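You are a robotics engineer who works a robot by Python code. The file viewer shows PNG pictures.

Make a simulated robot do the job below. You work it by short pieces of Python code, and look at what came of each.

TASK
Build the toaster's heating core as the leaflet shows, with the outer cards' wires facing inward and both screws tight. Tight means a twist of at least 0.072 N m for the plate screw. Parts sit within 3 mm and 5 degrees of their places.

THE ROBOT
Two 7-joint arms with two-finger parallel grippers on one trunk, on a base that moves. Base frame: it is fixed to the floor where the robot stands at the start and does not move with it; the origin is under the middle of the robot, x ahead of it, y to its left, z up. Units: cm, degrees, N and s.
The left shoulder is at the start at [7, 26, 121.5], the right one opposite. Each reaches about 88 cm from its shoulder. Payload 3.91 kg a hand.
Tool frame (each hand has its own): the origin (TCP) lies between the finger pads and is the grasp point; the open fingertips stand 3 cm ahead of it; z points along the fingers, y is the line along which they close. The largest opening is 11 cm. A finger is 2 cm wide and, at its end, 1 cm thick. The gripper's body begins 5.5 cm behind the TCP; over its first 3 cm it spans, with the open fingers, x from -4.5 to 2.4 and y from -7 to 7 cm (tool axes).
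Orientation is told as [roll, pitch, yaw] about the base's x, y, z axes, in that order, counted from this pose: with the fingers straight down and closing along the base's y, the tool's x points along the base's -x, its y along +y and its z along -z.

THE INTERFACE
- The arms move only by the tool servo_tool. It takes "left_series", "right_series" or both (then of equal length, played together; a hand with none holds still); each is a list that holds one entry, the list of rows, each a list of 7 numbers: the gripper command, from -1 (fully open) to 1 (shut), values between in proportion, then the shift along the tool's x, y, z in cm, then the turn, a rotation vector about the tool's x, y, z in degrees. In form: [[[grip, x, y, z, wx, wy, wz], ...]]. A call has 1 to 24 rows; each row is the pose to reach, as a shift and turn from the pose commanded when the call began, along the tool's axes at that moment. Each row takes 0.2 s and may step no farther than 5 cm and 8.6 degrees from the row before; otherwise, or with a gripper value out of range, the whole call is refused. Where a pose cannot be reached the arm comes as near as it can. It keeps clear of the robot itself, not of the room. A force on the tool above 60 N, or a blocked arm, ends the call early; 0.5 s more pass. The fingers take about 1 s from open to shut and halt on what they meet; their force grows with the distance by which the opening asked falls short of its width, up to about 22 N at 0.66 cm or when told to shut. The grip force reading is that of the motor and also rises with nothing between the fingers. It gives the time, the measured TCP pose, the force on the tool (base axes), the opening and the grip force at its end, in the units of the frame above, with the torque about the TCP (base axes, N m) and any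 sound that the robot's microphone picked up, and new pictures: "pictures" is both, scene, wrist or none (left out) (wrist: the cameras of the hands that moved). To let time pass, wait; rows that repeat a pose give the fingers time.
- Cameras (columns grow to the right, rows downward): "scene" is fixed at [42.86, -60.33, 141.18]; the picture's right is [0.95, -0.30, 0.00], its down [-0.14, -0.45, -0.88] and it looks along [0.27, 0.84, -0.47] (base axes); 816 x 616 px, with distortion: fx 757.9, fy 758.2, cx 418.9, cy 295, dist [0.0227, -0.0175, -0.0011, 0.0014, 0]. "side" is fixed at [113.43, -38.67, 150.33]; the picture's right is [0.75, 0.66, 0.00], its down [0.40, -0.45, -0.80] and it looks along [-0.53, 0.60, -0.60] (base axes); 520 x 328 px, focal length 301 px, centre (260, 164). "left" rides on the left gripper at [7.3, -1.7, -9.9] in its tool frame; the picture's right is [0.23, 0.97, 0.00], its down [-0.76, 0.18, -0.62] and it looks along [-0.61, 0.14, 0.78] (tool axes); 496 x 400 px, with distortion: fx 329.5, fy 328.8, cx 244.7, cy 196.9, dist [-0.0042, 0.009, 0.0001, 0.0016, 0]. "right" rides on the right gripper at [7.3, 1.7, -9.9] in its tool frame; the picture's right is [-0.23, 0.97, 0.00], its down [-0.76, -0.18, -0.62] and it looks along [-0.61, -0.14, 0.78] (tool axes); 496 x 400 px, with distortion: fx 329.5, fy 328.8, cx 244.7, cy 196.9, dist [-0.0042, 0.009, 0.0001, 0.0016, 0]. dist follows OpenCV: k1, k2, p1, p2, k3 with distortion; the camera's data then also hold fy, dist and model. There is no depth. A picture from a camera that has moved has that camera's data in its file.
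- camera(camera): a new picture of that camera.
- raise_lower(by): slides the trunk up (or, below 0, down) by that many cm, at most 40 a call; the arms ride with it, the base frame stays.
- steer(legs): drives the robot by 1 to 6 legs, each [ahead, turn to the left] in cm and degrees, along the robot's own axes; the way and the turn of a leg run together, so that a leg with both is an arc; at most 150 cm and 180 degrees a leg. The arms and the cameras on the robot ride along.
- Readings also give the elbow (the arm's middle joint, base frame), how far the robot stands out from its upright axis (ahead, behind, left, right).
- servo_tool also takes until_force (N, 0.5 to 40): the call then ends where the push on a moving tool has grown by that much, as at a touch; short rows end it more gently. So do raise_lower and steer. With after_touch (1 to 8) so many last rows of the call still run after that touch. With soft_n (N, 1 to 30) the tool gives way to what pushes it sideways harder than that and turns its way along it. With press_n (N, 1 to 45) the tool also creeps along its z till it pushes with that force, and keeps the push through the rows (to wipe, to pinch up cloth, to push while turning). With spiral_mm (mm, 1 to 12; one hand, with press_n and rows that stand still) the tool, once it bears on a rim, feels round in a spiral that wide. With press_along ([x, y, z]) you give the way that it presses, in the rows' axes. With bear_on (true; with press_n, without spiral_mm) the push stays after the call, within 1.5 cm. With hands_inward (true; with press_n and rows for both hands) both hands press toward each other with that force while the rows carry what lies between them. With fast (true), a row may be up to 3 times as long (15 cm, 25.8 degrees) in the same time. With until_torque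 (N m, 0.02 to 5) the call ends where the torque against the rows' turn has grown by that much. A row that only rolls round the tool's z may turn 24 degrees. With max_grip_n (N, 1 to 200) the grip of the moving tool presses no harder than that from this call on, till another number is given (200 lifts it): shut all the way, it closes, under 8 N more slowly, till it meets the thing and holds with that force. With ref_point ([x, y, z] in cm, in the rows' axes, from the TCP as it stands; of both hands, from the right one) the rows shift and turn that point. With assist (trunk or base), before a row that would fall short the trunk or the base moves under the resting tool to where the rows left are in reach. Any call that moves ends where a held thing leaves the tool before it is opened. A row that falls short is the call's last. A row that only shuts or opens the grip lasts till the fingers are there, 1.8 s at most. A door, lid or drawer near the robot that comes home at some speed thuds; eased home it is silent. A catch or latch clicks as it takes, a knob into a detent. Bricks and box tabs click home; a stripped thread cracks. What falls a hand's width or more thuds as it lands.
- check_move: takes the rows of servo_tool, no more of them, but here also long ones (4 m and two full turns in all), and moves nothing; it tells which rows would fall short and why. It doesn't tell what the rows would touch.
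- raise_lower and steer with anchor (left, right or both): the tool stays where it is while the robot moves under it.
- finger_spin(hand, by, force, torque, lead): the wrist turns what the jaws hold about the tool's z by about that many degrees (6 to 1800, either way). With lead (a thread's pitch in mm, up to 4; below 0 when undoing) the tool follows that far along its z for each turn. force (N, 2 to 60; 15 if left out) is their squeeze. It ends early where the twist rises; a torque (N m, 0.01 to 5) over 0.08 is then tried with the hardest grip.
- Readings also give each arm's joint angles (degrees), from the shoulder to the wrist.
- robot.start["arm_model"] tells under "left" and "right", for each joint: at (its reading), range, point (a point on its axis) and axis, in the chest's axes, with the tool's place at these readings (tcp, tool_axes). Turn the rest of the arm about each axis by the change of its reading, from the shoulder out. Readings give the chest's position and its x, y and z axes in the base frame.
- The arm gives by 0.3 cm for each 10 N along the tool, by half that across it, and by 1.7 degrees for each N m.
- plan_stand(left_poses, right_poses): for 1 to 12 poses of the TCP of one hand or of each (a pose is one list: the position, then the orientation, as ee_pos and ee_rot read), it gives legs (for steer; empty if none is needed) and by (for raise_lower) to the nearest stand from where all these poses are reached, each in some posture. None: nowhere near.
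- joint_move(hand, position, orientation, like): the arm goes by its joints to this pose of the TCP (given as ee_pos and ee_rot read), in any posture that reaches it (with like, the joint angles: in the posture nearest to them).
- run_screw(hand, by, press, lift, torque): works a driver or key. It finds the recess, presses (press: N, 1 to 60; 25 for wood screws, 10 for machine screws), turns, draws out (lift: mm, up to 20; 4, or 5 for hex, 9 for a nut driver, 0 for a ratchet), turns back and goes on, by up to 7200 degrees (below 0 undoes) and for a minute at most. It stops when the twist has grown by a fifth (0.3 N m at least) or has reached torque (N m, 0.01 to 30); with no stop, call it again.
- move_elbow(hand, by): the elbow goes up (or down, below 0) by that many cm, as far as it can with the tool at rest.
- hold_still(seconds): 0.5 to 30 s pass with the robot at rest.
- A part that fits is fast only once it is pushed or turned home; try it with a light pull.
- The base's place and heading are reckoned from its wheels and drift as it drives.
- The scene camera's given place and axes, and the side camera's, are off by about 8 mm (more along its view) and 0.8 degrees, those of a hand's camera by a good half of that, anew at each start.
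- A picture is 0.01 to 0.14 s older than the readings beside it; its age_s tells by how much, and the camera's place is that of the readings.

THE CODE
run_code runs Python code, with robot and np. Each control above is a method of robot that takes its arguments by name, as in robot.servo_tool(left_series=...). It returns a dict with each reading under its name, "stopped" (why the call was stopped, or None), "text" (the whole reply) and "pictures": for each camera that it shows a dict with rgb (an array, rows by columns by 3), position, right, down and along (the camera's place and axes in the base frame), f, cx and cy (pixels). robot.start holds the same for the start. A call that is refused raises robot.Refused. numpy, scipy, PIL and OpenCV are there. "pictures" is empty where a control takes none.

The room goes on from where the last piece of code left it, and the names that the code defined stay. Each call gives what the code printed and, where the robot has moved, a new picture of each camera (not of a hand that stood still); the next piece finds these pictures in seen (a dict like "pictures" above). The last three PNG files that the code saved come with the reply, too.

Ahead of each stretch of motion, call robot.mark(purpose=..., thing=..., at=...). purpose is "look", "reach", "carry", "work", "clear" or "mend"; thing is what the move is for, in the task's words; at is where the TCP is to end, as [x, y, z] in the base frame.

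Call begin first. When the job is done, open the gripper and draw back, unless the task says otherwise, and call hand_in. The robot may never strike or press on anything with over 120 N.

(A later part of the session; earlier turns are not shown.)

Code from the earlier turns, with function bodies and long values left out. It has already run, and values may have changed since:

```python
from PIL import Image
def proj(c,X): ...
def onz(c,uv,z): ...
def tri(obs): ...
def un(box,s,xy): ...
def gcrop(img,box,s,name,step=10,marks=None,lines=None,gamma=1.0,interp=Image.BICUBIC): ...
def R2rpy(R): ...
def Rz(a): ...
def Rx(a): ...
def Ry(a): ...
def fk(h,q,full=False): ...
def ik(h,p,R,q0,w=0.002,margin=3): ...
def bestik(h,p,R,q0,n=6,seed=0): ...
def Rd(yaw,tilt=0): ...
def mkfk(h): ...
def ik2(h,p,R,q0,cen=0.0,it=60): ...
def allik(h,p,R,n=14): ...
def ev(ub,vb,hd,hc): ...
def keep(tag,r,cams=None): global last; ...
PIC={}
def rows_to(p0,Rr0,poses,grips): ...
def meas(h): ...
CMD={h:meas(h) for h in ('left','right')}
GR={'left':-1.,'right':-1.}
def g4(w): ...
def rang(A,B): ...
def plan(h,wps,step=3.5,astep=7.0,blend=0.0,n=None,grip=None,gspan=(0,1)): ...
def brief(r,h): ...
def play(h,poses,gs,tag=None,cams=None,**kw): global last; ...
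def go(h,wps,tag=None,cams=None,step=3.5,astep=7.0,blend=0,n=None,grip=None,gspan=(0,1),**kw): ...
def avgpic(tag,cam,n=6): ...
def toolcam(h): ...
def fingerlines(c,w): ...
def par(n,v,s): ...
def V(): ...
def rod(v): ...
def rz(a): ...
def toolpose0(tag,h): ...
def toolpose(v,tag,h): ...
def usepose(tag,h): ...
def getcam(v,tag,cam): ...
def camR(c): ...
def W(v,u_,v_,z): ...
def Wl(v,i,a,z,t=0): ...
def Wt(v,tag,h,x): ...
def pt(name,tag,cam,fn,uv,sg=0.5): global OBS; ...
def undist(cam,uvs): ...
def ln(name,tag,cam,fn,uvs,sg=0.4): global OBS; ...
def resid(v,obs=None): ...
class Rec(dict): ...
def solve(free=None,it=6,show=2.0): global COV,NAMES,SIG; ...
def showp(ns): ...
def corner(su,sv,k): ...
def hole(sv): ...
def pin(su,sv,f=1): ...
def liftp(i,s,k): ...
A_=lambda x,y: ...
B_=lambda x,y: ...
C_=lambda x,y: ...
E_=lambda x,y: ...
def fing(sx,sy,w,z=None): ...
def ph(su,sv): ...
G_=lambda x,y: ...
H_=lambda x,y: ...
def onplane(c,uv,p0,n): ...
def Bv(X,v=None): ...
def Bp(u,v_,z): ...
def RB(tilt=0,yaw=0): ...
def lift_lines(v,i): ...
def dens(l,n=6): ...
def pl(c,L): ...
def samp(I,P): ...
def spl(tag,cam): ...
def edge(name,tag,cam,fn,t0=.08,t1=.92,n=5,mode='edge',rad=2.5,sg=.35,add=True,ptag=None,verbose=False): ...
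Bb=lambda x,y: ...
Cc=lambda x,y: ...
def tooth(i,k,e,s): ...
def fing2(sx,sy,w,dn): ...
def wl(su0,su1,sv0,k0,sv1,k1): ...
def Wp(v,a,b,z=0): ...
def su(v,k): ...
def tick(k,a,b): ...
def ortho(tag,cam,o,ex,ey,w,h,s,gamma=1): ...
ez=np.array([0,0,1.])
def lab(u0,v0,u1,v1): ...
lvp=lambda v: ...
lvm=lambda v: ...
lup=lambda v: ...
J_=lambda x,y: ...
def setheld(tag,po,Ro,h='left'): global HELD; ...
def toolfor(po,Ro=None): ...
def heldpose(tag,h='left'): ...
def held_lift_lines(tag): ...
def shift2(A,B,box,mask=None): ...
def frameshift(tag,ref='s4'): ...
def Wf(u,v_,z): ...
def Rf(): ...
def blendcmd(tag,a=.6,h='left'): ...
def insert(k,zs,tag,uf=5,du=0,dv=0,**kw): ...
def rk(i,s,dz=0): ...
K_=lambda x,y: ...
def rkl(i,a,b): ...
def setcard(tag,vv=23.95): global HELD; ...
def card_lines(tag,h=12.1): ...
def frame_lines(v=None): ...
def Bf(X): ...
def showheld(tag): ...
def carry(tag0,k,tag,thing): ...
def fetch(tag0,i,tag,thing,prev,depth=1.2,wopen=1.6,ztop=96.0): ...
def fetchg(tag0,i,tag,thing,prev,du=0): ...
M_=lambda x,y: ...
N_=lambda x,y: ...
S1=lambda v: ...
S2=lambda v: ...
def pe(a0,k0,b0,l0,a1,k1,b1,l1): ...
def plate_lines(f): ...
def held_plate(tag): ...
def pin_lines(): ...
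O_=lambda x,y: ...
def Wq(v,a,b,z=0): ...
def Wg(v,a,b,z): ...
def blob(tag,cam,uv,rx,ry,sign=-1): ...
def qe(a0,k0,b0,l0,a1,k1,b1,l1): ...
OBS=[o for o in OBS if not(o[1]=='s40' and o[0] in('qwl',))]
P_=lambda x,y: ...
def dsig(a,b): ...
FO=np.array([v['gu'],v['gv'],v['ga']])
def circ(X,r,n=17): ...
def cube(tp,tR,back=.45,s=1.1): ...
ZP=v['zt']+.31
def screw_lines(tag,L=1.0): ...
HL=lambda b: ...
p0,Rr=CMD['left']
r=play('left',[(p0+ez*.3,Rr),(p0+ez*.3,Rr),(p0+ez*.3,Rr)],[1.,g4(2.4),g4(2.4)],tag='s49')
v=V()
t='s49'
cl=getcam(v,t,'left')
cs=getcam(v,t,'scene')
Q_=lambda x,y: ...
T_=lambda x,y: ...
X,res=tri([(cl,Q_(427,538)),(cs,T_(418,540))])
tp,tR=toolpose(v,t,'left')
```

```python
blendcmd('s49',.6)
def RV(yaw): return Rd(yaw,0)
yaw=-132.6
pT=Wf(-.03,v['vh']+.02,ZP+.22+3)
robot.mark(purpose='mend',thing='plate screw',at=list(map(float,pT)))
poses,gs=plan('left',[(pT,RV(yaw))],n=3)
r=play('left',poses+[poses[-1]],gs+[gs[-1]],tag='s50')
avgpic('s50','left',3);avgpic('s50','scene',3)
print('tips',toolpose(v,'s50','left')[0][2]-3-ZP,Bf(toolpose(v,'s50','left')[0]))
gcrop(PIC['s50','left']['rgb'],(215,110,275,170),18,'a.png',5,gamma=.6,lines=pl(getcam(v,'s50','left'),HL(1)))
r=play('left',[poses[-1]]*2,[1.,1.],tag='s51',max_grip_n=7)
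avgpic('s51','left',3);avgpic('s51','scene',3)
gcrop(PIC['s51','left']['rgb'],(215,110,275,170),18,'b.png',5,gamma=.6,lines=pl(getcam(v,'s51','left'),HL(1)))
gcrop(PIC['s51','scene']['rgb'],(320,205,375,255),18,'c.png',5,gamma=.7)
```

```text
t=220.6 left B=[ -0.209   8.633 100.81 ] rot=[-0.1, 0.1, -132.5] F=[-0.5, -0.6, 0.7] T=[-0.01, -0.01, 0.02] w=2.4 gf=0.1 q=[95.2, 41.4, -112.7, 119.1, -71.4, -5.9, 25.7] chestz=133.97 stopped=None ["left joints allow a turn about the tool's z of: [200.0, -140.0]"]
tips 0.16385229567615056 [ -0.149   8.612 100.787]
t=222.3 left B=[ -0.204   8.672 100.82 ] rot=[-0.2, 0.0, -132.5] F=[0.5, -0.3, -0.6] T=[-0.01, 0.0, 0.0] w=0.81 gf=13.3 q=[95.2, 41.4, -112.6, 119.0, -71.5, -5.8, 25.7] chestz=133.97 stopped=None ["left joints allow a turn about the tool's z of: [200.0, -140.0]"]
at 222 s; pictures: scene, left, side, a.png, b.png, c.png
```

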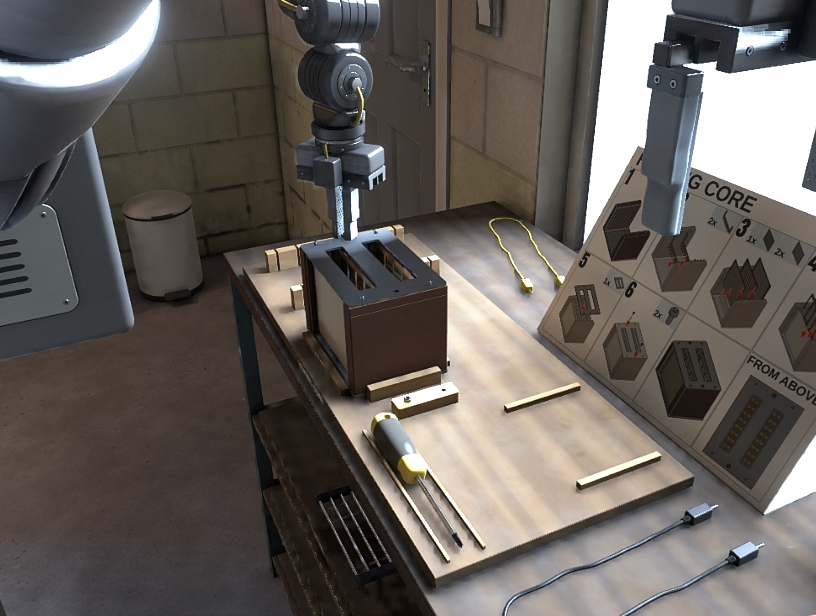

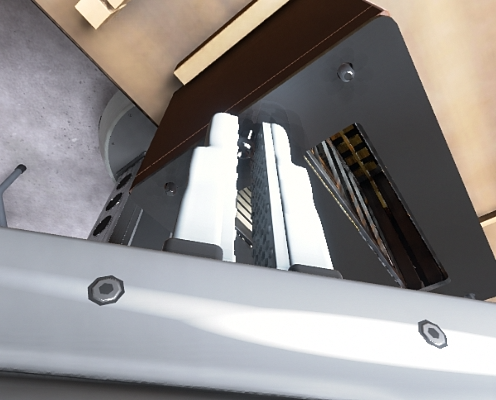

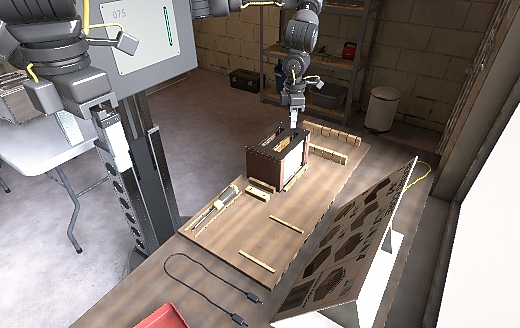

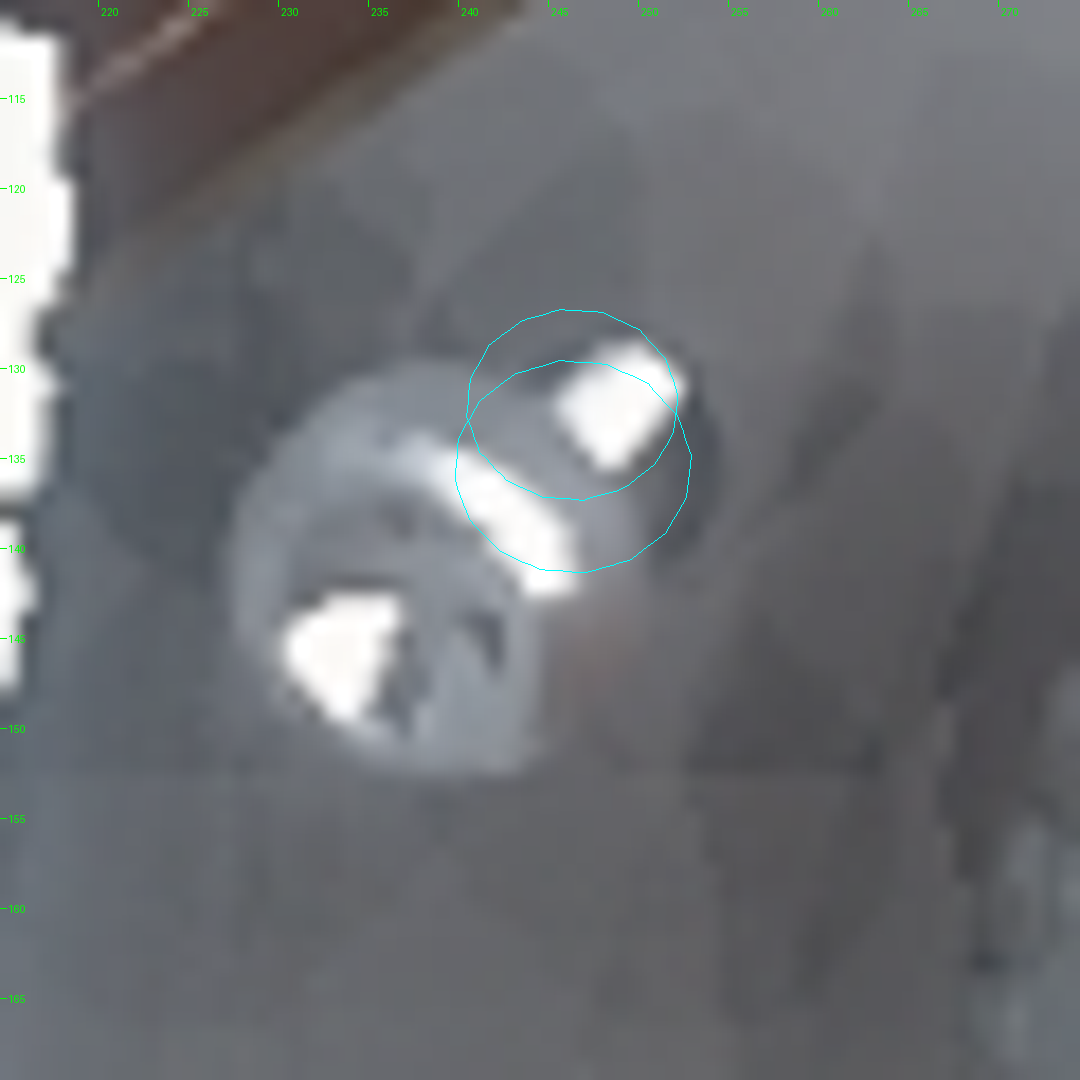

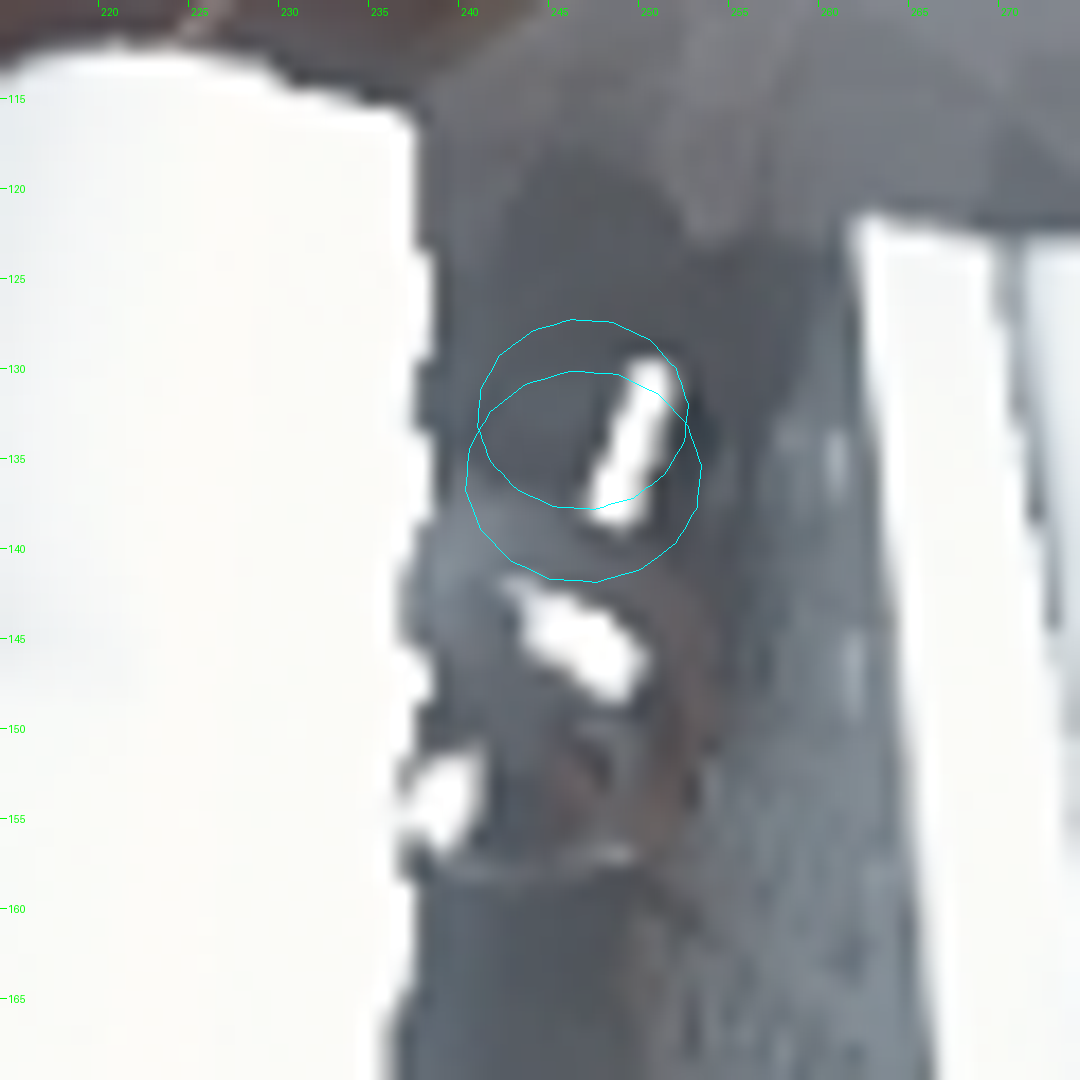

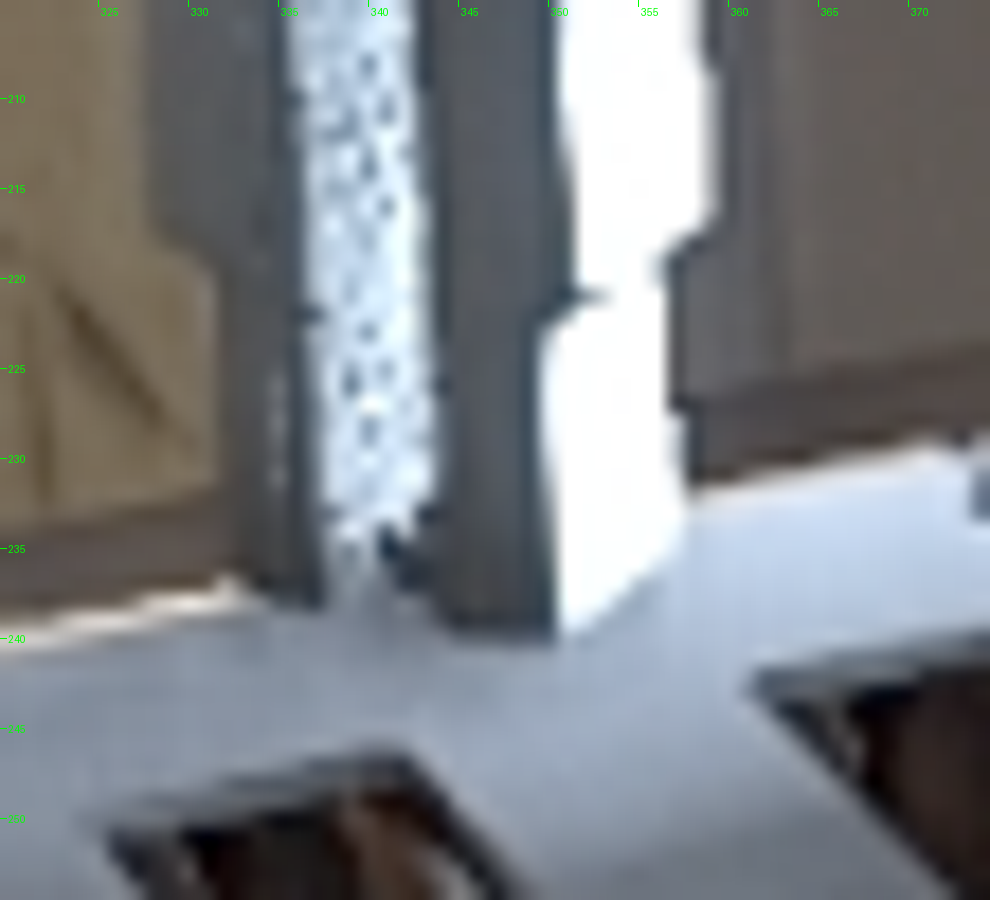

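```python
def platefit(tag,edges,verbose=True):
    # plate pose as seen from this one picture (u,v,yaw,z), camera taken as read
    for n,x,s in((tag+'u',FO[0],.2),(tag+'v',FO[1],.2),(tag+'a',FO[2],.3),(tag+'z',ZP,.06)):par(n,x,s)
    def Wx(v,a,b,z=0): return W(v,*(rz(v[tag+'a'])@[a,b,0]+[v[tag+'u'],v[tag+'v'],v[tag+'z']+z]))
    for rep in range(2):
        for nm,(A,B,z,n) in edges.items():
            edge('x'+nm,tag,'left',(lambda A,B,z:lambda v:(Wx(v,*A,z),Wx(v,*B,z)))(A,B,z),0,1,n=n,rad=3,verbose=rep and verbose)
        solve(free=[tag+k for k in 'uvaz'],show=3)
    showp([tag+k for k in 'uvaz']);v=V()
    global OBS
    OBS=[o for o in OBS if not(o[1]==tag and o[0][0]=='x')]
    tp,tR=toolpose(v,tag,'left')
    return lambda a,b,z=0:Wx(v,a,b,z)
v=V();pw,pl_,wi,wo,wl_=v['pw'],v['pl'],v['wi'],v['wo'],v['wl'];print(pw,pl_,wi,wo,wl_)
E1={'+u':((pw,8),(pw,-3),0,5),'+v':((2,pl_),(5.6,pl_),0,3),'wl+':((2.6,wl_),(3.8,wl_),0,2),'wl-':((-1.8,wl_),(-3.3,wl_),0,2),'wo':((wo,6),(wo,-2),-.3,3)}
for t in('s49','s50','s51'):
    f=platefit(t,E1);tp,tR=toolpose(V(),t,'left');print(t,'hole in tool',tR.T@(f(0,v['vh'])-tp),proj(getcam(V(),t,'left'),f(0,v['vh'])))
gcrop(PIC[t,'left']['rgb'],(100,0,496,320),3,'a.png',20,gamma=.7,lines=pl(getcam(V(),t,'left'),plate_lines(f)))
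```

```text
6.582727195319776 9.72110805671177 1.3462021516183669 4.046036611884188 6.556952060577983
rms 4.32 15
  big ('x+u', 's49', 'left') [ 0.14 -0.39 -0.85 -1.21 -1.53]
  big ('xwl+', 's49', 'left') [-1.33 -0.04]
  big ('xwo', 's49', 'left') [3.53 2.94 2.29]
x+u s49 left [ 0.14 -0.38 -0.84 -1.21 -1.54]
x+v s49 left [0.77 0.47 0.26]
xwl+ s49 left [-1.4  -0.01]
xwl- s49 left [0.63 0.53]
xwo s49 left [2.15 2.82 2.19]
rms 3.74 15
  big ('x+u', 's49', 'left') [ 0.14 -0.36 -0.81 -1.17 -1.48]
  big ('xwl+', 's49', 'left') [-1.4  -0.01]
  big ('xwo', 's49', 'left') [2.17 2.85 2.23]
s49u=-0.05±0.01  s49v=-0.08±0.02  s49a=-0.36±0.10  s49z=97.67±0.04
s49 hole in tool [-0.035  0.09   4.114] [[245.929 128.81 ]]
rms 2.96 15
  big ('xwo', 's50', 'left') [0.05 2.74 2.02]
x+u s50 left [ 0.25 -0.18 -0.53 -0.79 -1.01]
x+v s50 left [0.74 0.56 0.4 ]
xwl+ s50 left [-0.76 -0.83]
xwl- s50 left [0.47 0.36]
xwo s50 left [ 3.25  2.82 -0.61]
rms 3.66 15
  big ('xwo', 's50', 'left') [ 3.38  3.12 -0.17]
s50u=-0.05±0.01  s50v=-0.14±0.02  s50a=-0.10±0.08  s50z=97.53±0.04
s50 hole in tool [0.091 0.14  3.259] [[247.898 135.802]]
rms 3.63 15
  big ('xwl+', 's51', 'left') [-1.27 -1.18]
  big ('xwl-', 's51', 'left') [ 2.03 -2.17]
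  big ('xwo', 's51', 'left') [-0.18  2.57  2.22]
x+u s51 left [ 0.02 -0.17 -0.31 -0.41 -0.48]
x+v s51 left [0.41 0.37 0.31]
xwl+ s51 left [ 3.09 -1.13]
xwl- s51 left [ 2.02 -2.17]
xwo s51 left [3.15 2.64 2.21]
rms 3.99 15
  big ('xwl+', 's51', 'left') [ 1.49 -2.76]
  big ('xwl-', 's51', 'left') [ 3.52 -0.69]
  big ('xwo', 's51', 'left') [1.69 1.35 1.07]
s51u=-0.12±0.01  s51v=-0.03±0.02  s51a=-0.02±0.09  s51z=97.84±0.04
s51 hole in tool [0.062 0.032 2.958] [[245.268 139.352]]
at 222 s; pictures: a.png
```

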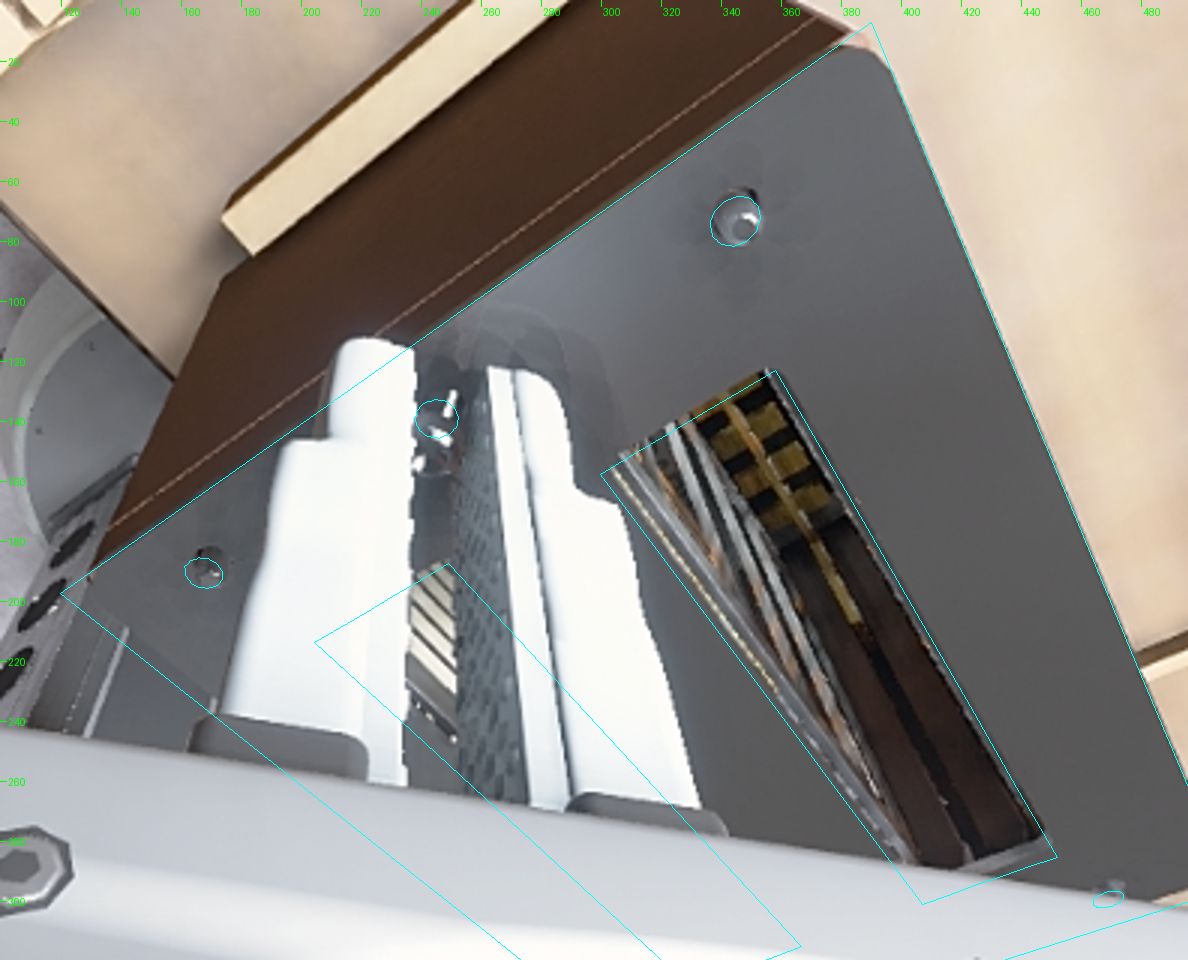

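```python
v=V();ctl=getcam(v,'tool','left')
print('hole in tool',onz(ctl,(247.9,134.7),3.17),'head',[onz(ctl,(243.5,147),z) for z in(2.3,2.45,2.6)])
I=PIC['s51','left']['rgb']
a=gcrop(I,(330,58,362,90),20,'a.png',5,gamma=.6);b=gcrop(I,(153,172,185,204),20,'a.png',5,gamma=.6)
I=PIC['s46','left']['rgb']
c=gcrop(I,(318,125,350,157),20,'a.png',5,gamma=.6);d=gcrop(I,(130,84,162,116),20,'a.png',5,gamma=.6)
Image.fromarray(np.r_[np.concatenate([np.array(b),np.array(a)],1),np.concatenate([np.array(d),np.array(c)],1)]).save('a.png')
```

```text
hole in tool [0.187 0.116 3.17 ] head [array([ 0.063, -0.043,  2.3  ]), array([-0.021, -0.023,  2.45 ]), array([-0.105, -0.003,  2.6  ])]
at 222 s; pictures: a.png
```

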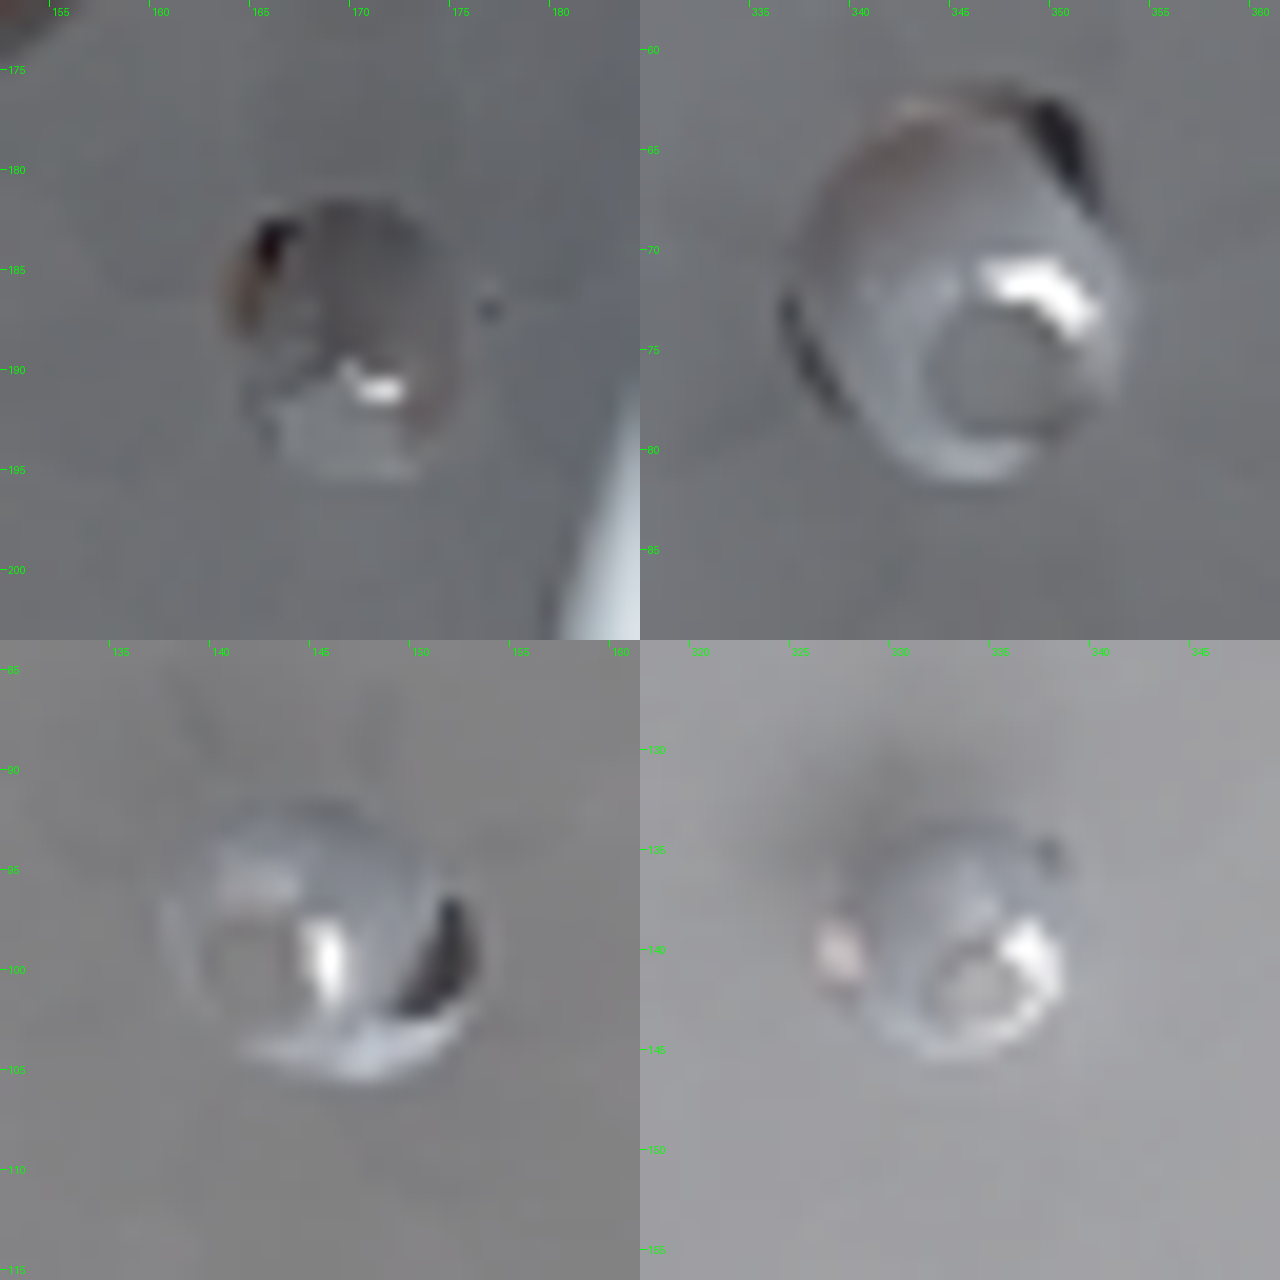

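```python
from scipy.optimize import brentq
def midpins(tag,a,b,span=8.98):
    v=V();c=getcam(v,tag,'left');tp,tR=toolpose(v,tag,'left')
    z=brentq(lambda z:np.linalg.norm(onz(c,a,z)-onz(c,b,z))-span,96,100)
    A,B=onz(c,a,z),onz(c,b,z);M=(A+B)/2
    print(tag,'pin tops z-ZP',round(z-ZP,2),'mid',Bf(M)-[0,v['vh'],0],'in tool',tR.T@(M-tp),'yaw',np.degrees(np.arctan2(*(Bf(B)-Bf(A))[[1,0]])).round(2))
    return M
midpins('s46',(142.3,100.3),(333.8,141.8));M=midpins('s51',(169.6,193.2),(347.6,76.2))
cl=getcam(v,'s46','left');print('s46 plate hole',[Bf(onz(cl,(243.9,119.4),ZP+d))-[0,v['vh'],0] for d in(0,.1)])
print(Bf(toolpose(v,'s47','left')[0]+toolpose(v,'s47','left')[1]@[-.05,0,4]))
```

```text
s46 pin tops z-ZP 0.29 mid [-0.103 -0.018 97.916] in tool [-0.056 -0.079  4.76 ] yaw 0.03
s51 pin tops z-ZP 0.29 mid [-0.047 -0.104 97.917] in tool [0.009 0.142 2.883] yaw -0.04
s46 plate hole [array([-0.021, -0.01 , 97.623]), array([-0.032,  0.035, 97.723])]
[ 0.062  8.654 97.395]
at 222 s; pictures: none, as the robot has not moved
```

```python
p0,Rr=CMD['left'];p1=p0+Rr@[.03,.14,0]
robot.mark(purpose='mend',thing='plate screw',at=list(map(float,p1)))
poses=[(p1,Rr)]+[(p1,Rr@Rz(-a)) for a in(10,28,46,55)]
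r=play('left',poses,[1.]*len(poses),tag='s52',max_grip_n=200)
avgpic('s52','left',3);avgpic('s52','scene',4)
print('tips',toolpose(v,'s52','left')[0][2]-3-ZP,Bf(toolpose(v,'s52','left')[0]))
gcrop(PIC['s52','left']['rgb'],(215,110,275,170),18,'b.png',5,gamma=.6,lines=pl(getcam(v,'s52','left'),HL(1)))
gcrop(PIC['s52','scene']['rgb'],(325,215,370,250),24,'c.png',5,gamma=.7,lines=pl(getcam(v,'s52','scene'),HL(1)[:1]))
gcrop(PIC['s52','left']['rgb'],(100,70,390,200),5,'a.png',10,gamma=.6)
```

```text
t=223.8 left B=[ -0.144   8.594 100.83 ] rot=[0.1, 0.2, -77.4] F=[-0.5, 1.8, -0.4] T=[0.03, 0.02, -0.02] w=0.81 gf=13.2 q=[96.4, 40.9, -114.2, 119.1, -70.4, -5.4, 81.2] chestz=133.53 stopped=None ["left joints allow a turn about the tool's z of: [250.0, -90.0]"]
tips 0.20706278659163502 [ -0.085   8.62  100.83 ]
at 224 s; pictures: scene, left, side, b.png, c.png, a.png
```

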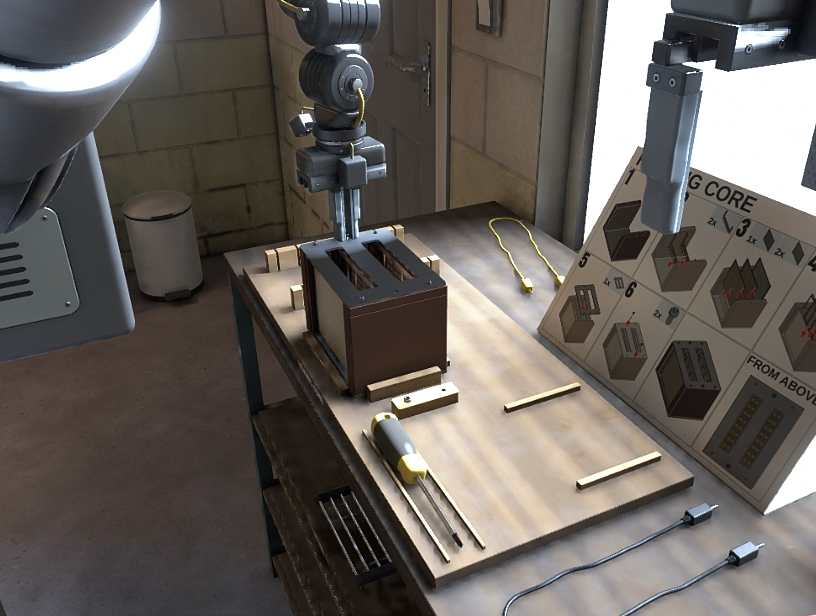

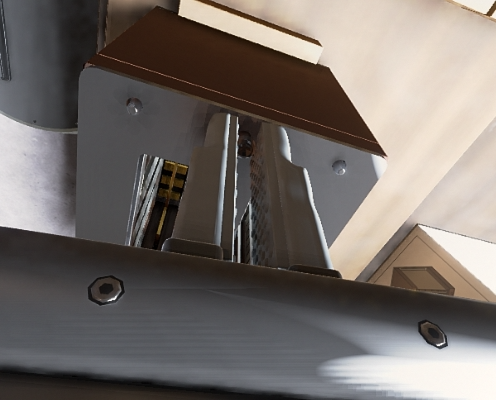

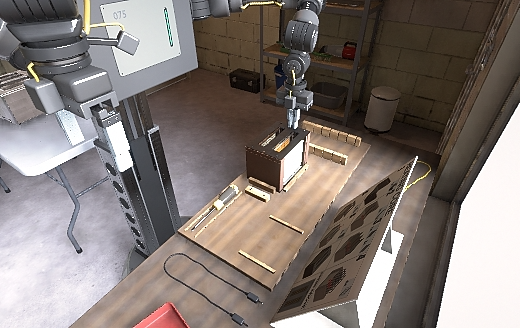

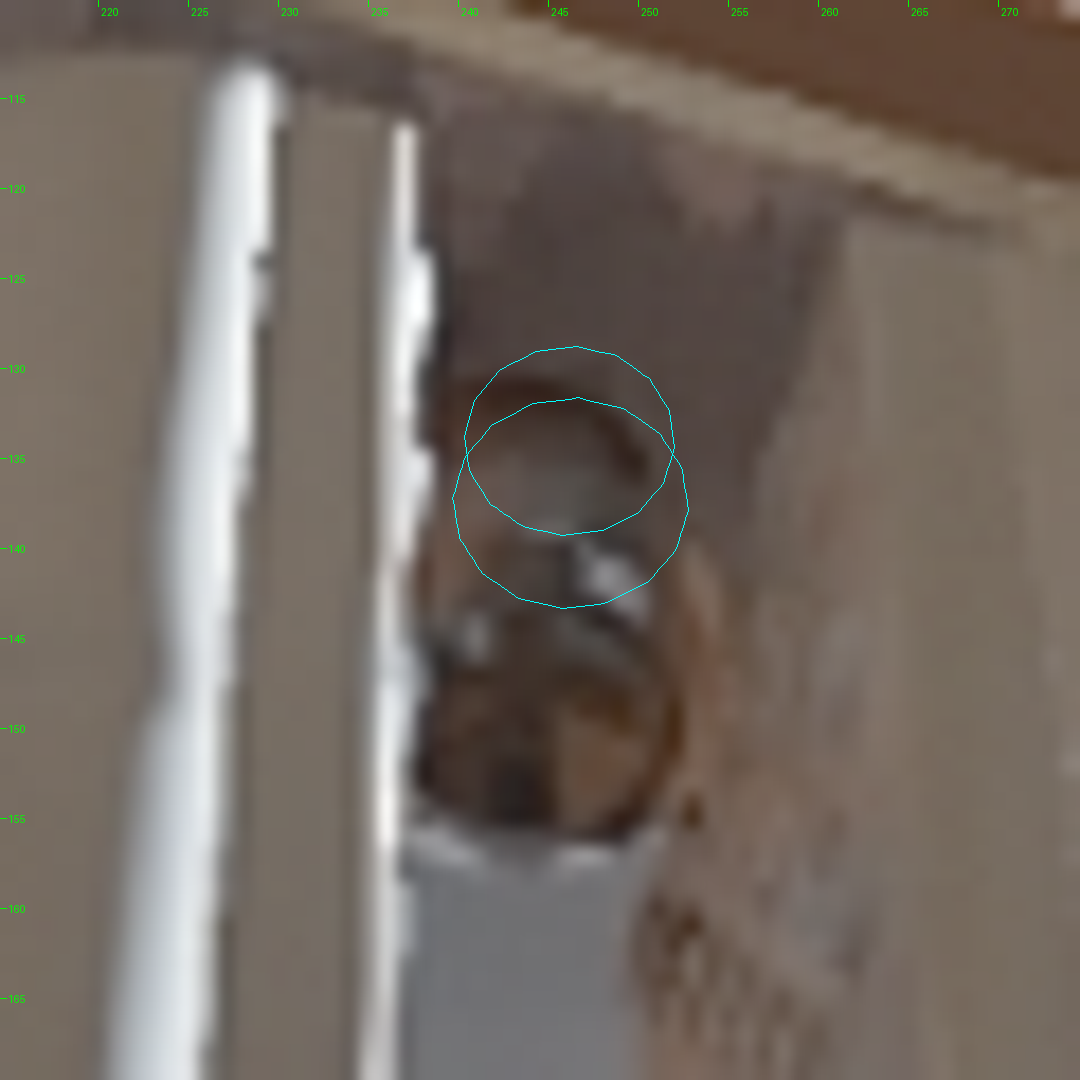

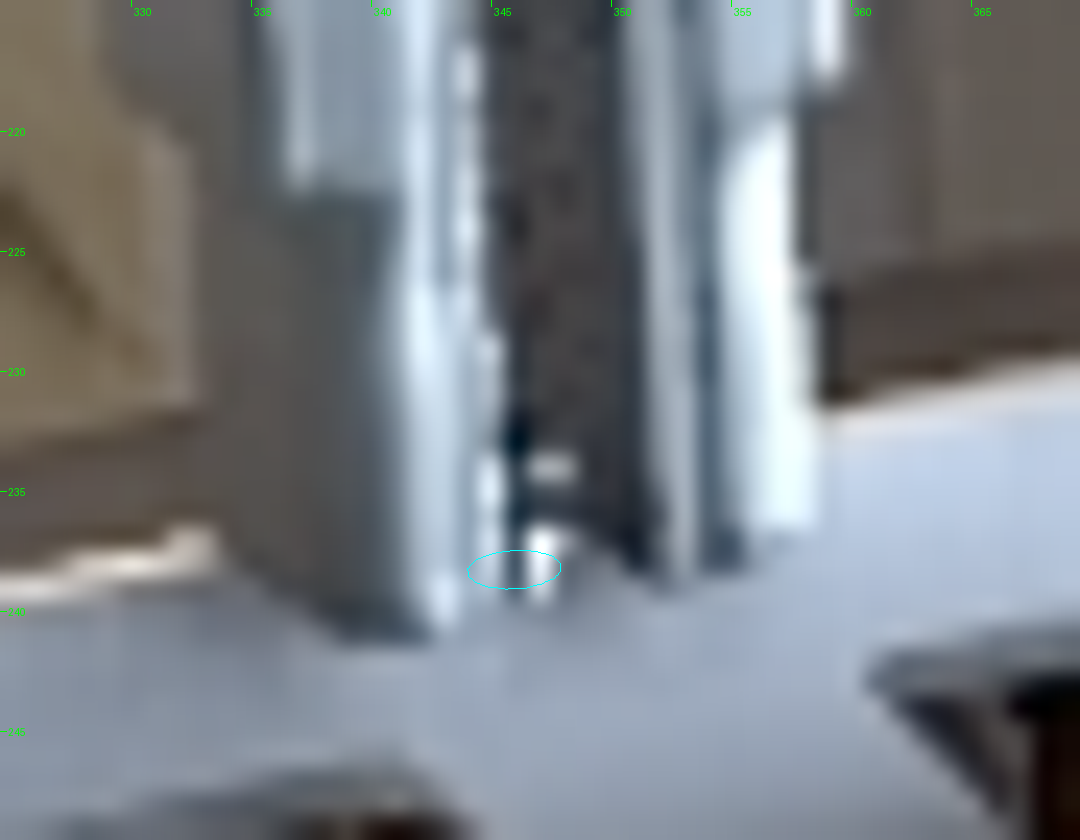

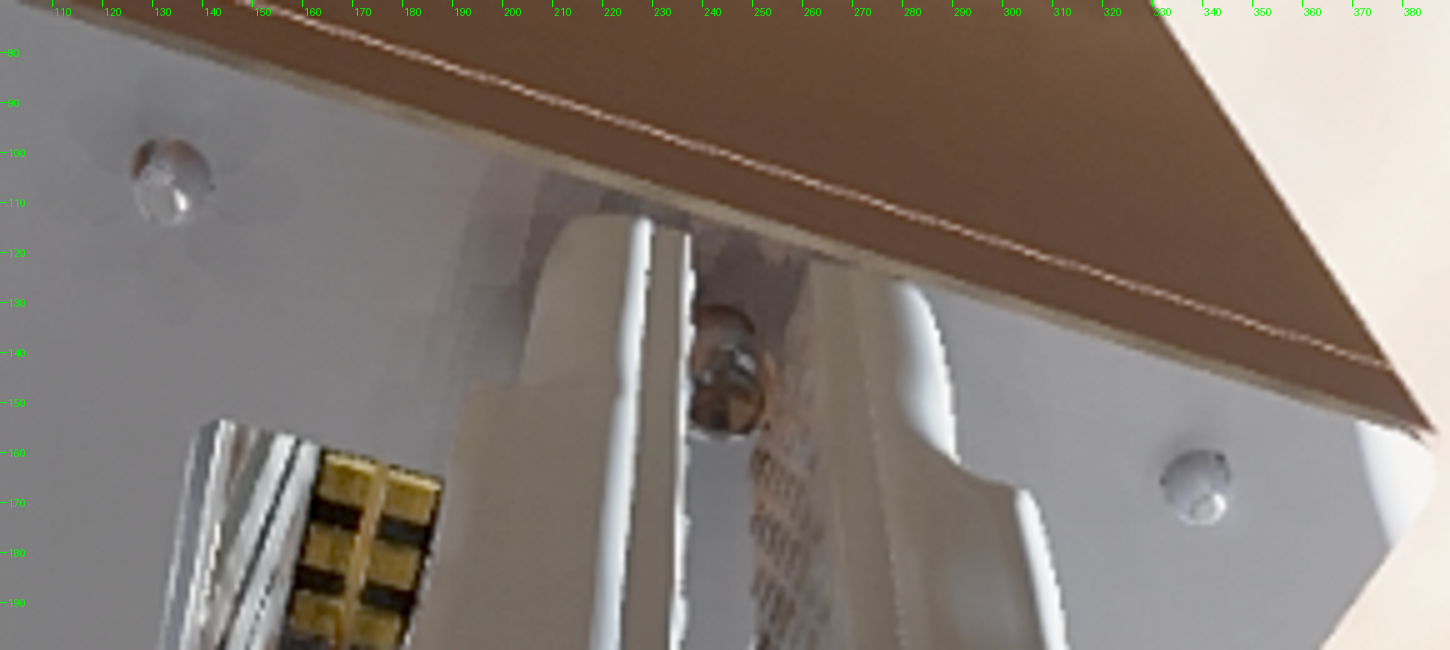

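```python
midpins('s52',un((100,70),5,(163,205)),un((100,70),5,(1207,509)))
p0,Rr=CMD['left']
hx=np.array([-.08,0,0]);c0=p0+Rr@hx+Rr@[.13,0,0]
def spinposes(c0,Rr,angs,hx): return [(c0-Rr@Rz(a)@hx,Rr@Rz(a)) for a in angs]
poses=spinposes(c0,Rr,[0,0,10]+list(np.linspace(32,230,10))+[240],hx)
robot.mark(purpose='work',thing='plate screw',at=list(map(float,poses[-1][0])))
r=play('left',poses,[.99]+[1.]*(len(poses)-1),tag='s53',press_n=4,max_grip_n=200)
avgpic('s53','left',3);avgpic('s53','scene',4)
print('tips',toolpose(v,'s53','left')[0][2]-3-ZP,Bf(toolpose(v,'s53','left')[0]))
gcrop(PIC['s53','left']['rgb'],(215,110,275,170),18,'b.png',5,gamma=.6,lines=pl(getcam(v,'s53','left'),HL(1)))
gcrop(PIC['s53','scene']['rgb'],(325,215,370,250),24,'c.png',5,gamma=.7,lines=pl(getcam(v,'s53','scene'),HL(1)[:1]))
```

```text
s52 pin tops z-ZP 0.43 mid [-0.109 -0.056 98.051] in tool [-0.023 -0.028  2.779] yaw -0.01
t=227.1 left B=[ -0.205   8.592 100.65 ] rot=[-0.3, 0.2, 41.9] F=[0.0, -2.2, 1.7] T=[0.03, 0.02, 0.02] w=0.8 gf=12.7 q=[98.1, 40.6, -117.5, 119.1, -67.2, -5.0, -159.8] chestz=133.44 stopped=None ["left joints allow a turn about the tool's z of: [10.0, -330.0]"]
tips -0.026433204702811963 [ -0.202   8.595 100.596]
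at 227 s; pictures: scene, left, side, b.png, c.png
```

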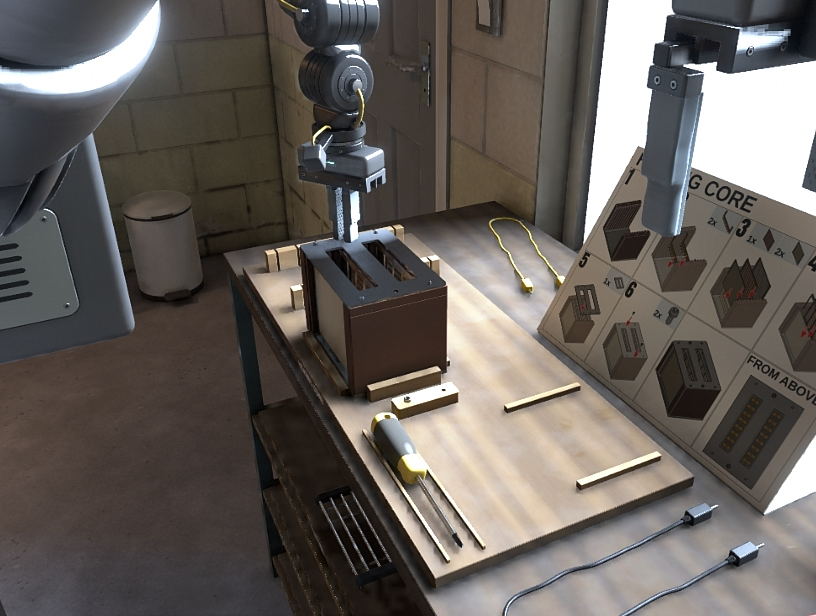

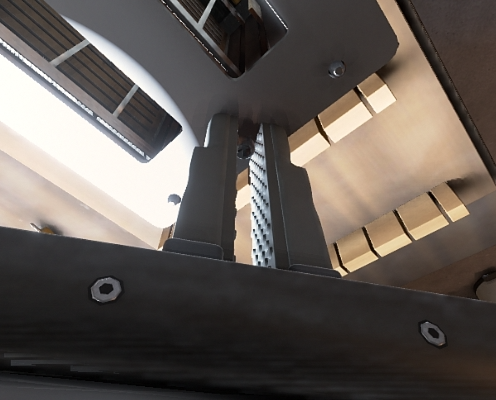

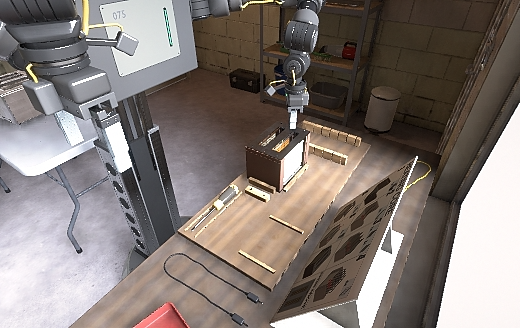

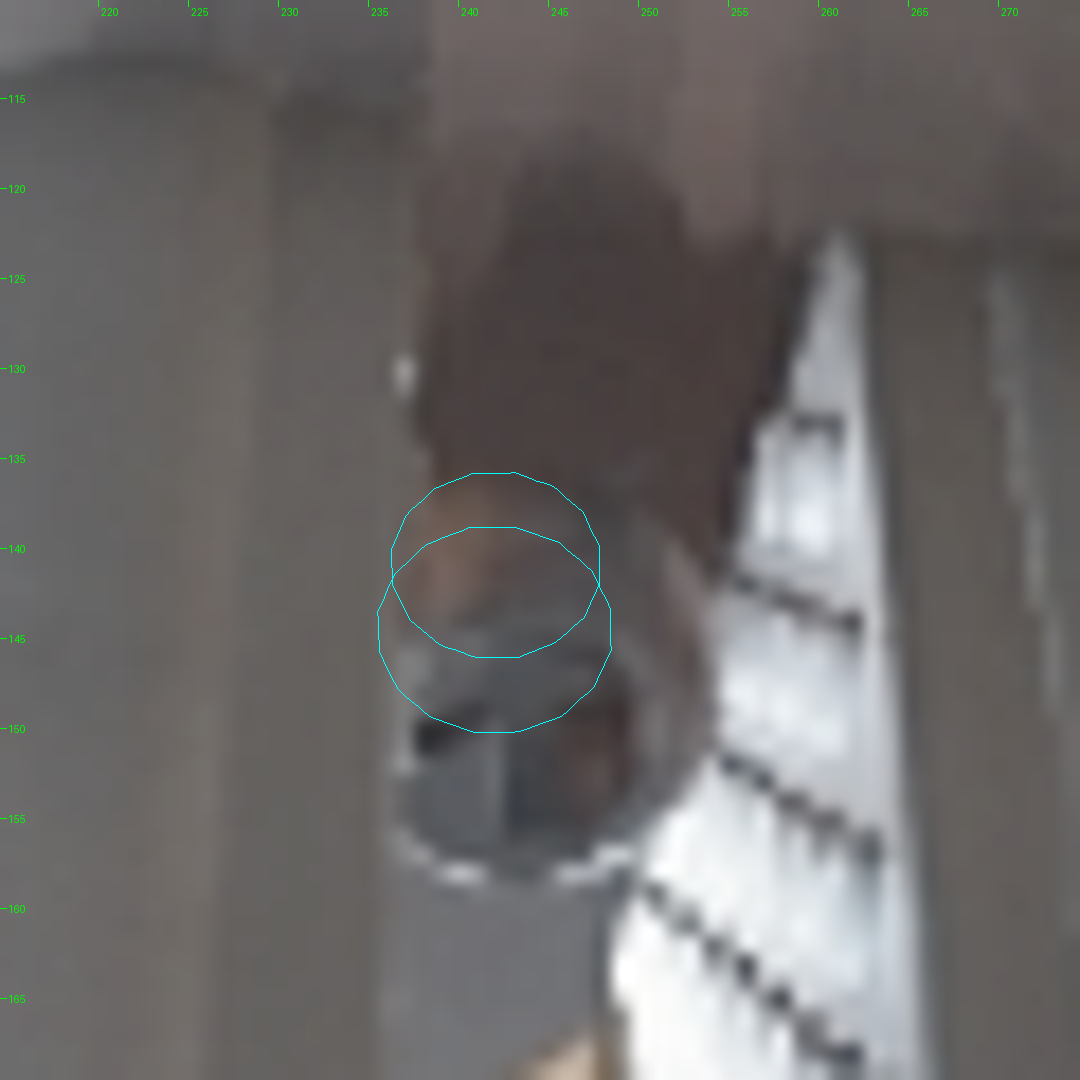

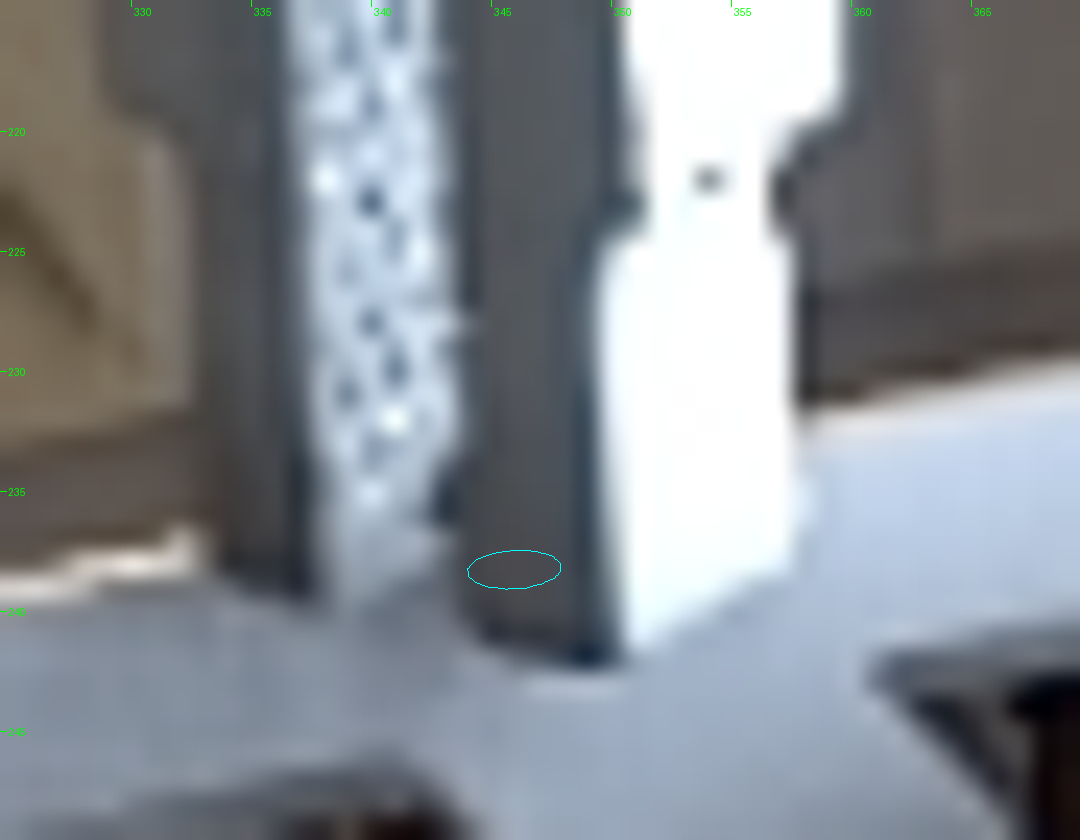

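```python
CMD['left']=toolpose(V(),'s53','left');p0,Rr=CMD['left']
robot.mark(purpose='work',thing='plate screw',at=list(map(float,p0+ez*.15)))
poses=[(p0+ez*d,Rr) for d in(.06,.12,.18,.24,.30)]
poses+=[poses[-1]]*3
r=play('left',poses,[1.]*len(poses),tag='s54')
print(r['text'])
print('tips',toolpose(v,'s54','left')[0][2]-3-ZP,Bf(toolpose(v,'s54','left')[0]))
avgpic('s54','left',3);avgpic('s54','scene',4)
gcrop(PIC['s54','left']['rgb'],(215,110,275,170),18,'b.png',5,gamma=.6,lines=pl(getcam(v,'s54','left'),HL(1)))
gcrop(PIC['s54','scene']['rgb'],(325,215,370,250),24,'c.png',5,gamma=.7,lines=pl(getcam(v,'s54','scene'),HL(1)[:1]))
```

```text
t=229.3 left B=[ -0.183   8.599 100.67 ] rot=[-0.3, 0.3, 42.2] F=[-0.6, -1.0, -2.1] T=[-0.04, 0.05, -0.01] w=0.81 gf=13.9 q=[98.2, 40.6, -117.4, 119.2, -67.3, -5.0, -159.4] chestz=133.64 stopped=None ["left joints allow a turn about the tool's z of: [10.0, -330.0]"]
time_s: 229.3
left_ee_pos: [62.12, 35.28, 100.67]
left_ee_rot: [-0.3, 0.3, 42.2]
left_contact_force: [-0.6, -1.0, -2.1]
left_mean force: [-0.42, -1.25, -0.08]
left_ft_torque: [-0.04, 0.05, -0.01]
left_width: 0.81
left_grip_force: 13.9
left_joint angles: [98.2, 40.6, -117.4, 119.2, -67.3, -5.0, -159.4]
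left_elbow: [52.64, 54.65, 136.26]
right_ee_pos: [71.92, -28.17, 128.09]
right_ee_rot: [0.2, 0.2, -82.2]
right_contact_force: [0.1, 0.1, -1.4]
right_mean force: [0.09, -0.05, 0.12]
right_ft_torque: [-0.02, 0.0, -0.01]
right_width: 10.99
right_grip_force: 0.0
right_joint angles: [145.8, 43.7, -132.4, 113.4, -75.8, 34.3, -120.8]
right_elbow: [53.7, -44.99, 156.12]
left joints allow a turn about the tool's z of: [10.0, -330.0]
trunk travel left (down, up): [-84.5, 9.5]
robot x, y, heading: [22.0, 1.37, 7.9]
stands out: [52.4, 28.4, 56.3, 58.6]
chest position: [22.27, 1.62, 133.64]
chest axes: [[0.991, 0.1338, -0.0005], [-0.1338, 0.991, -0.0002], [0.0005, 0.0002, 1.0]]
tips 0.019655055256791343 [ -0.112   8.67  100.642]
at 229 s; pictures: scene, side, b.png, c.png
```

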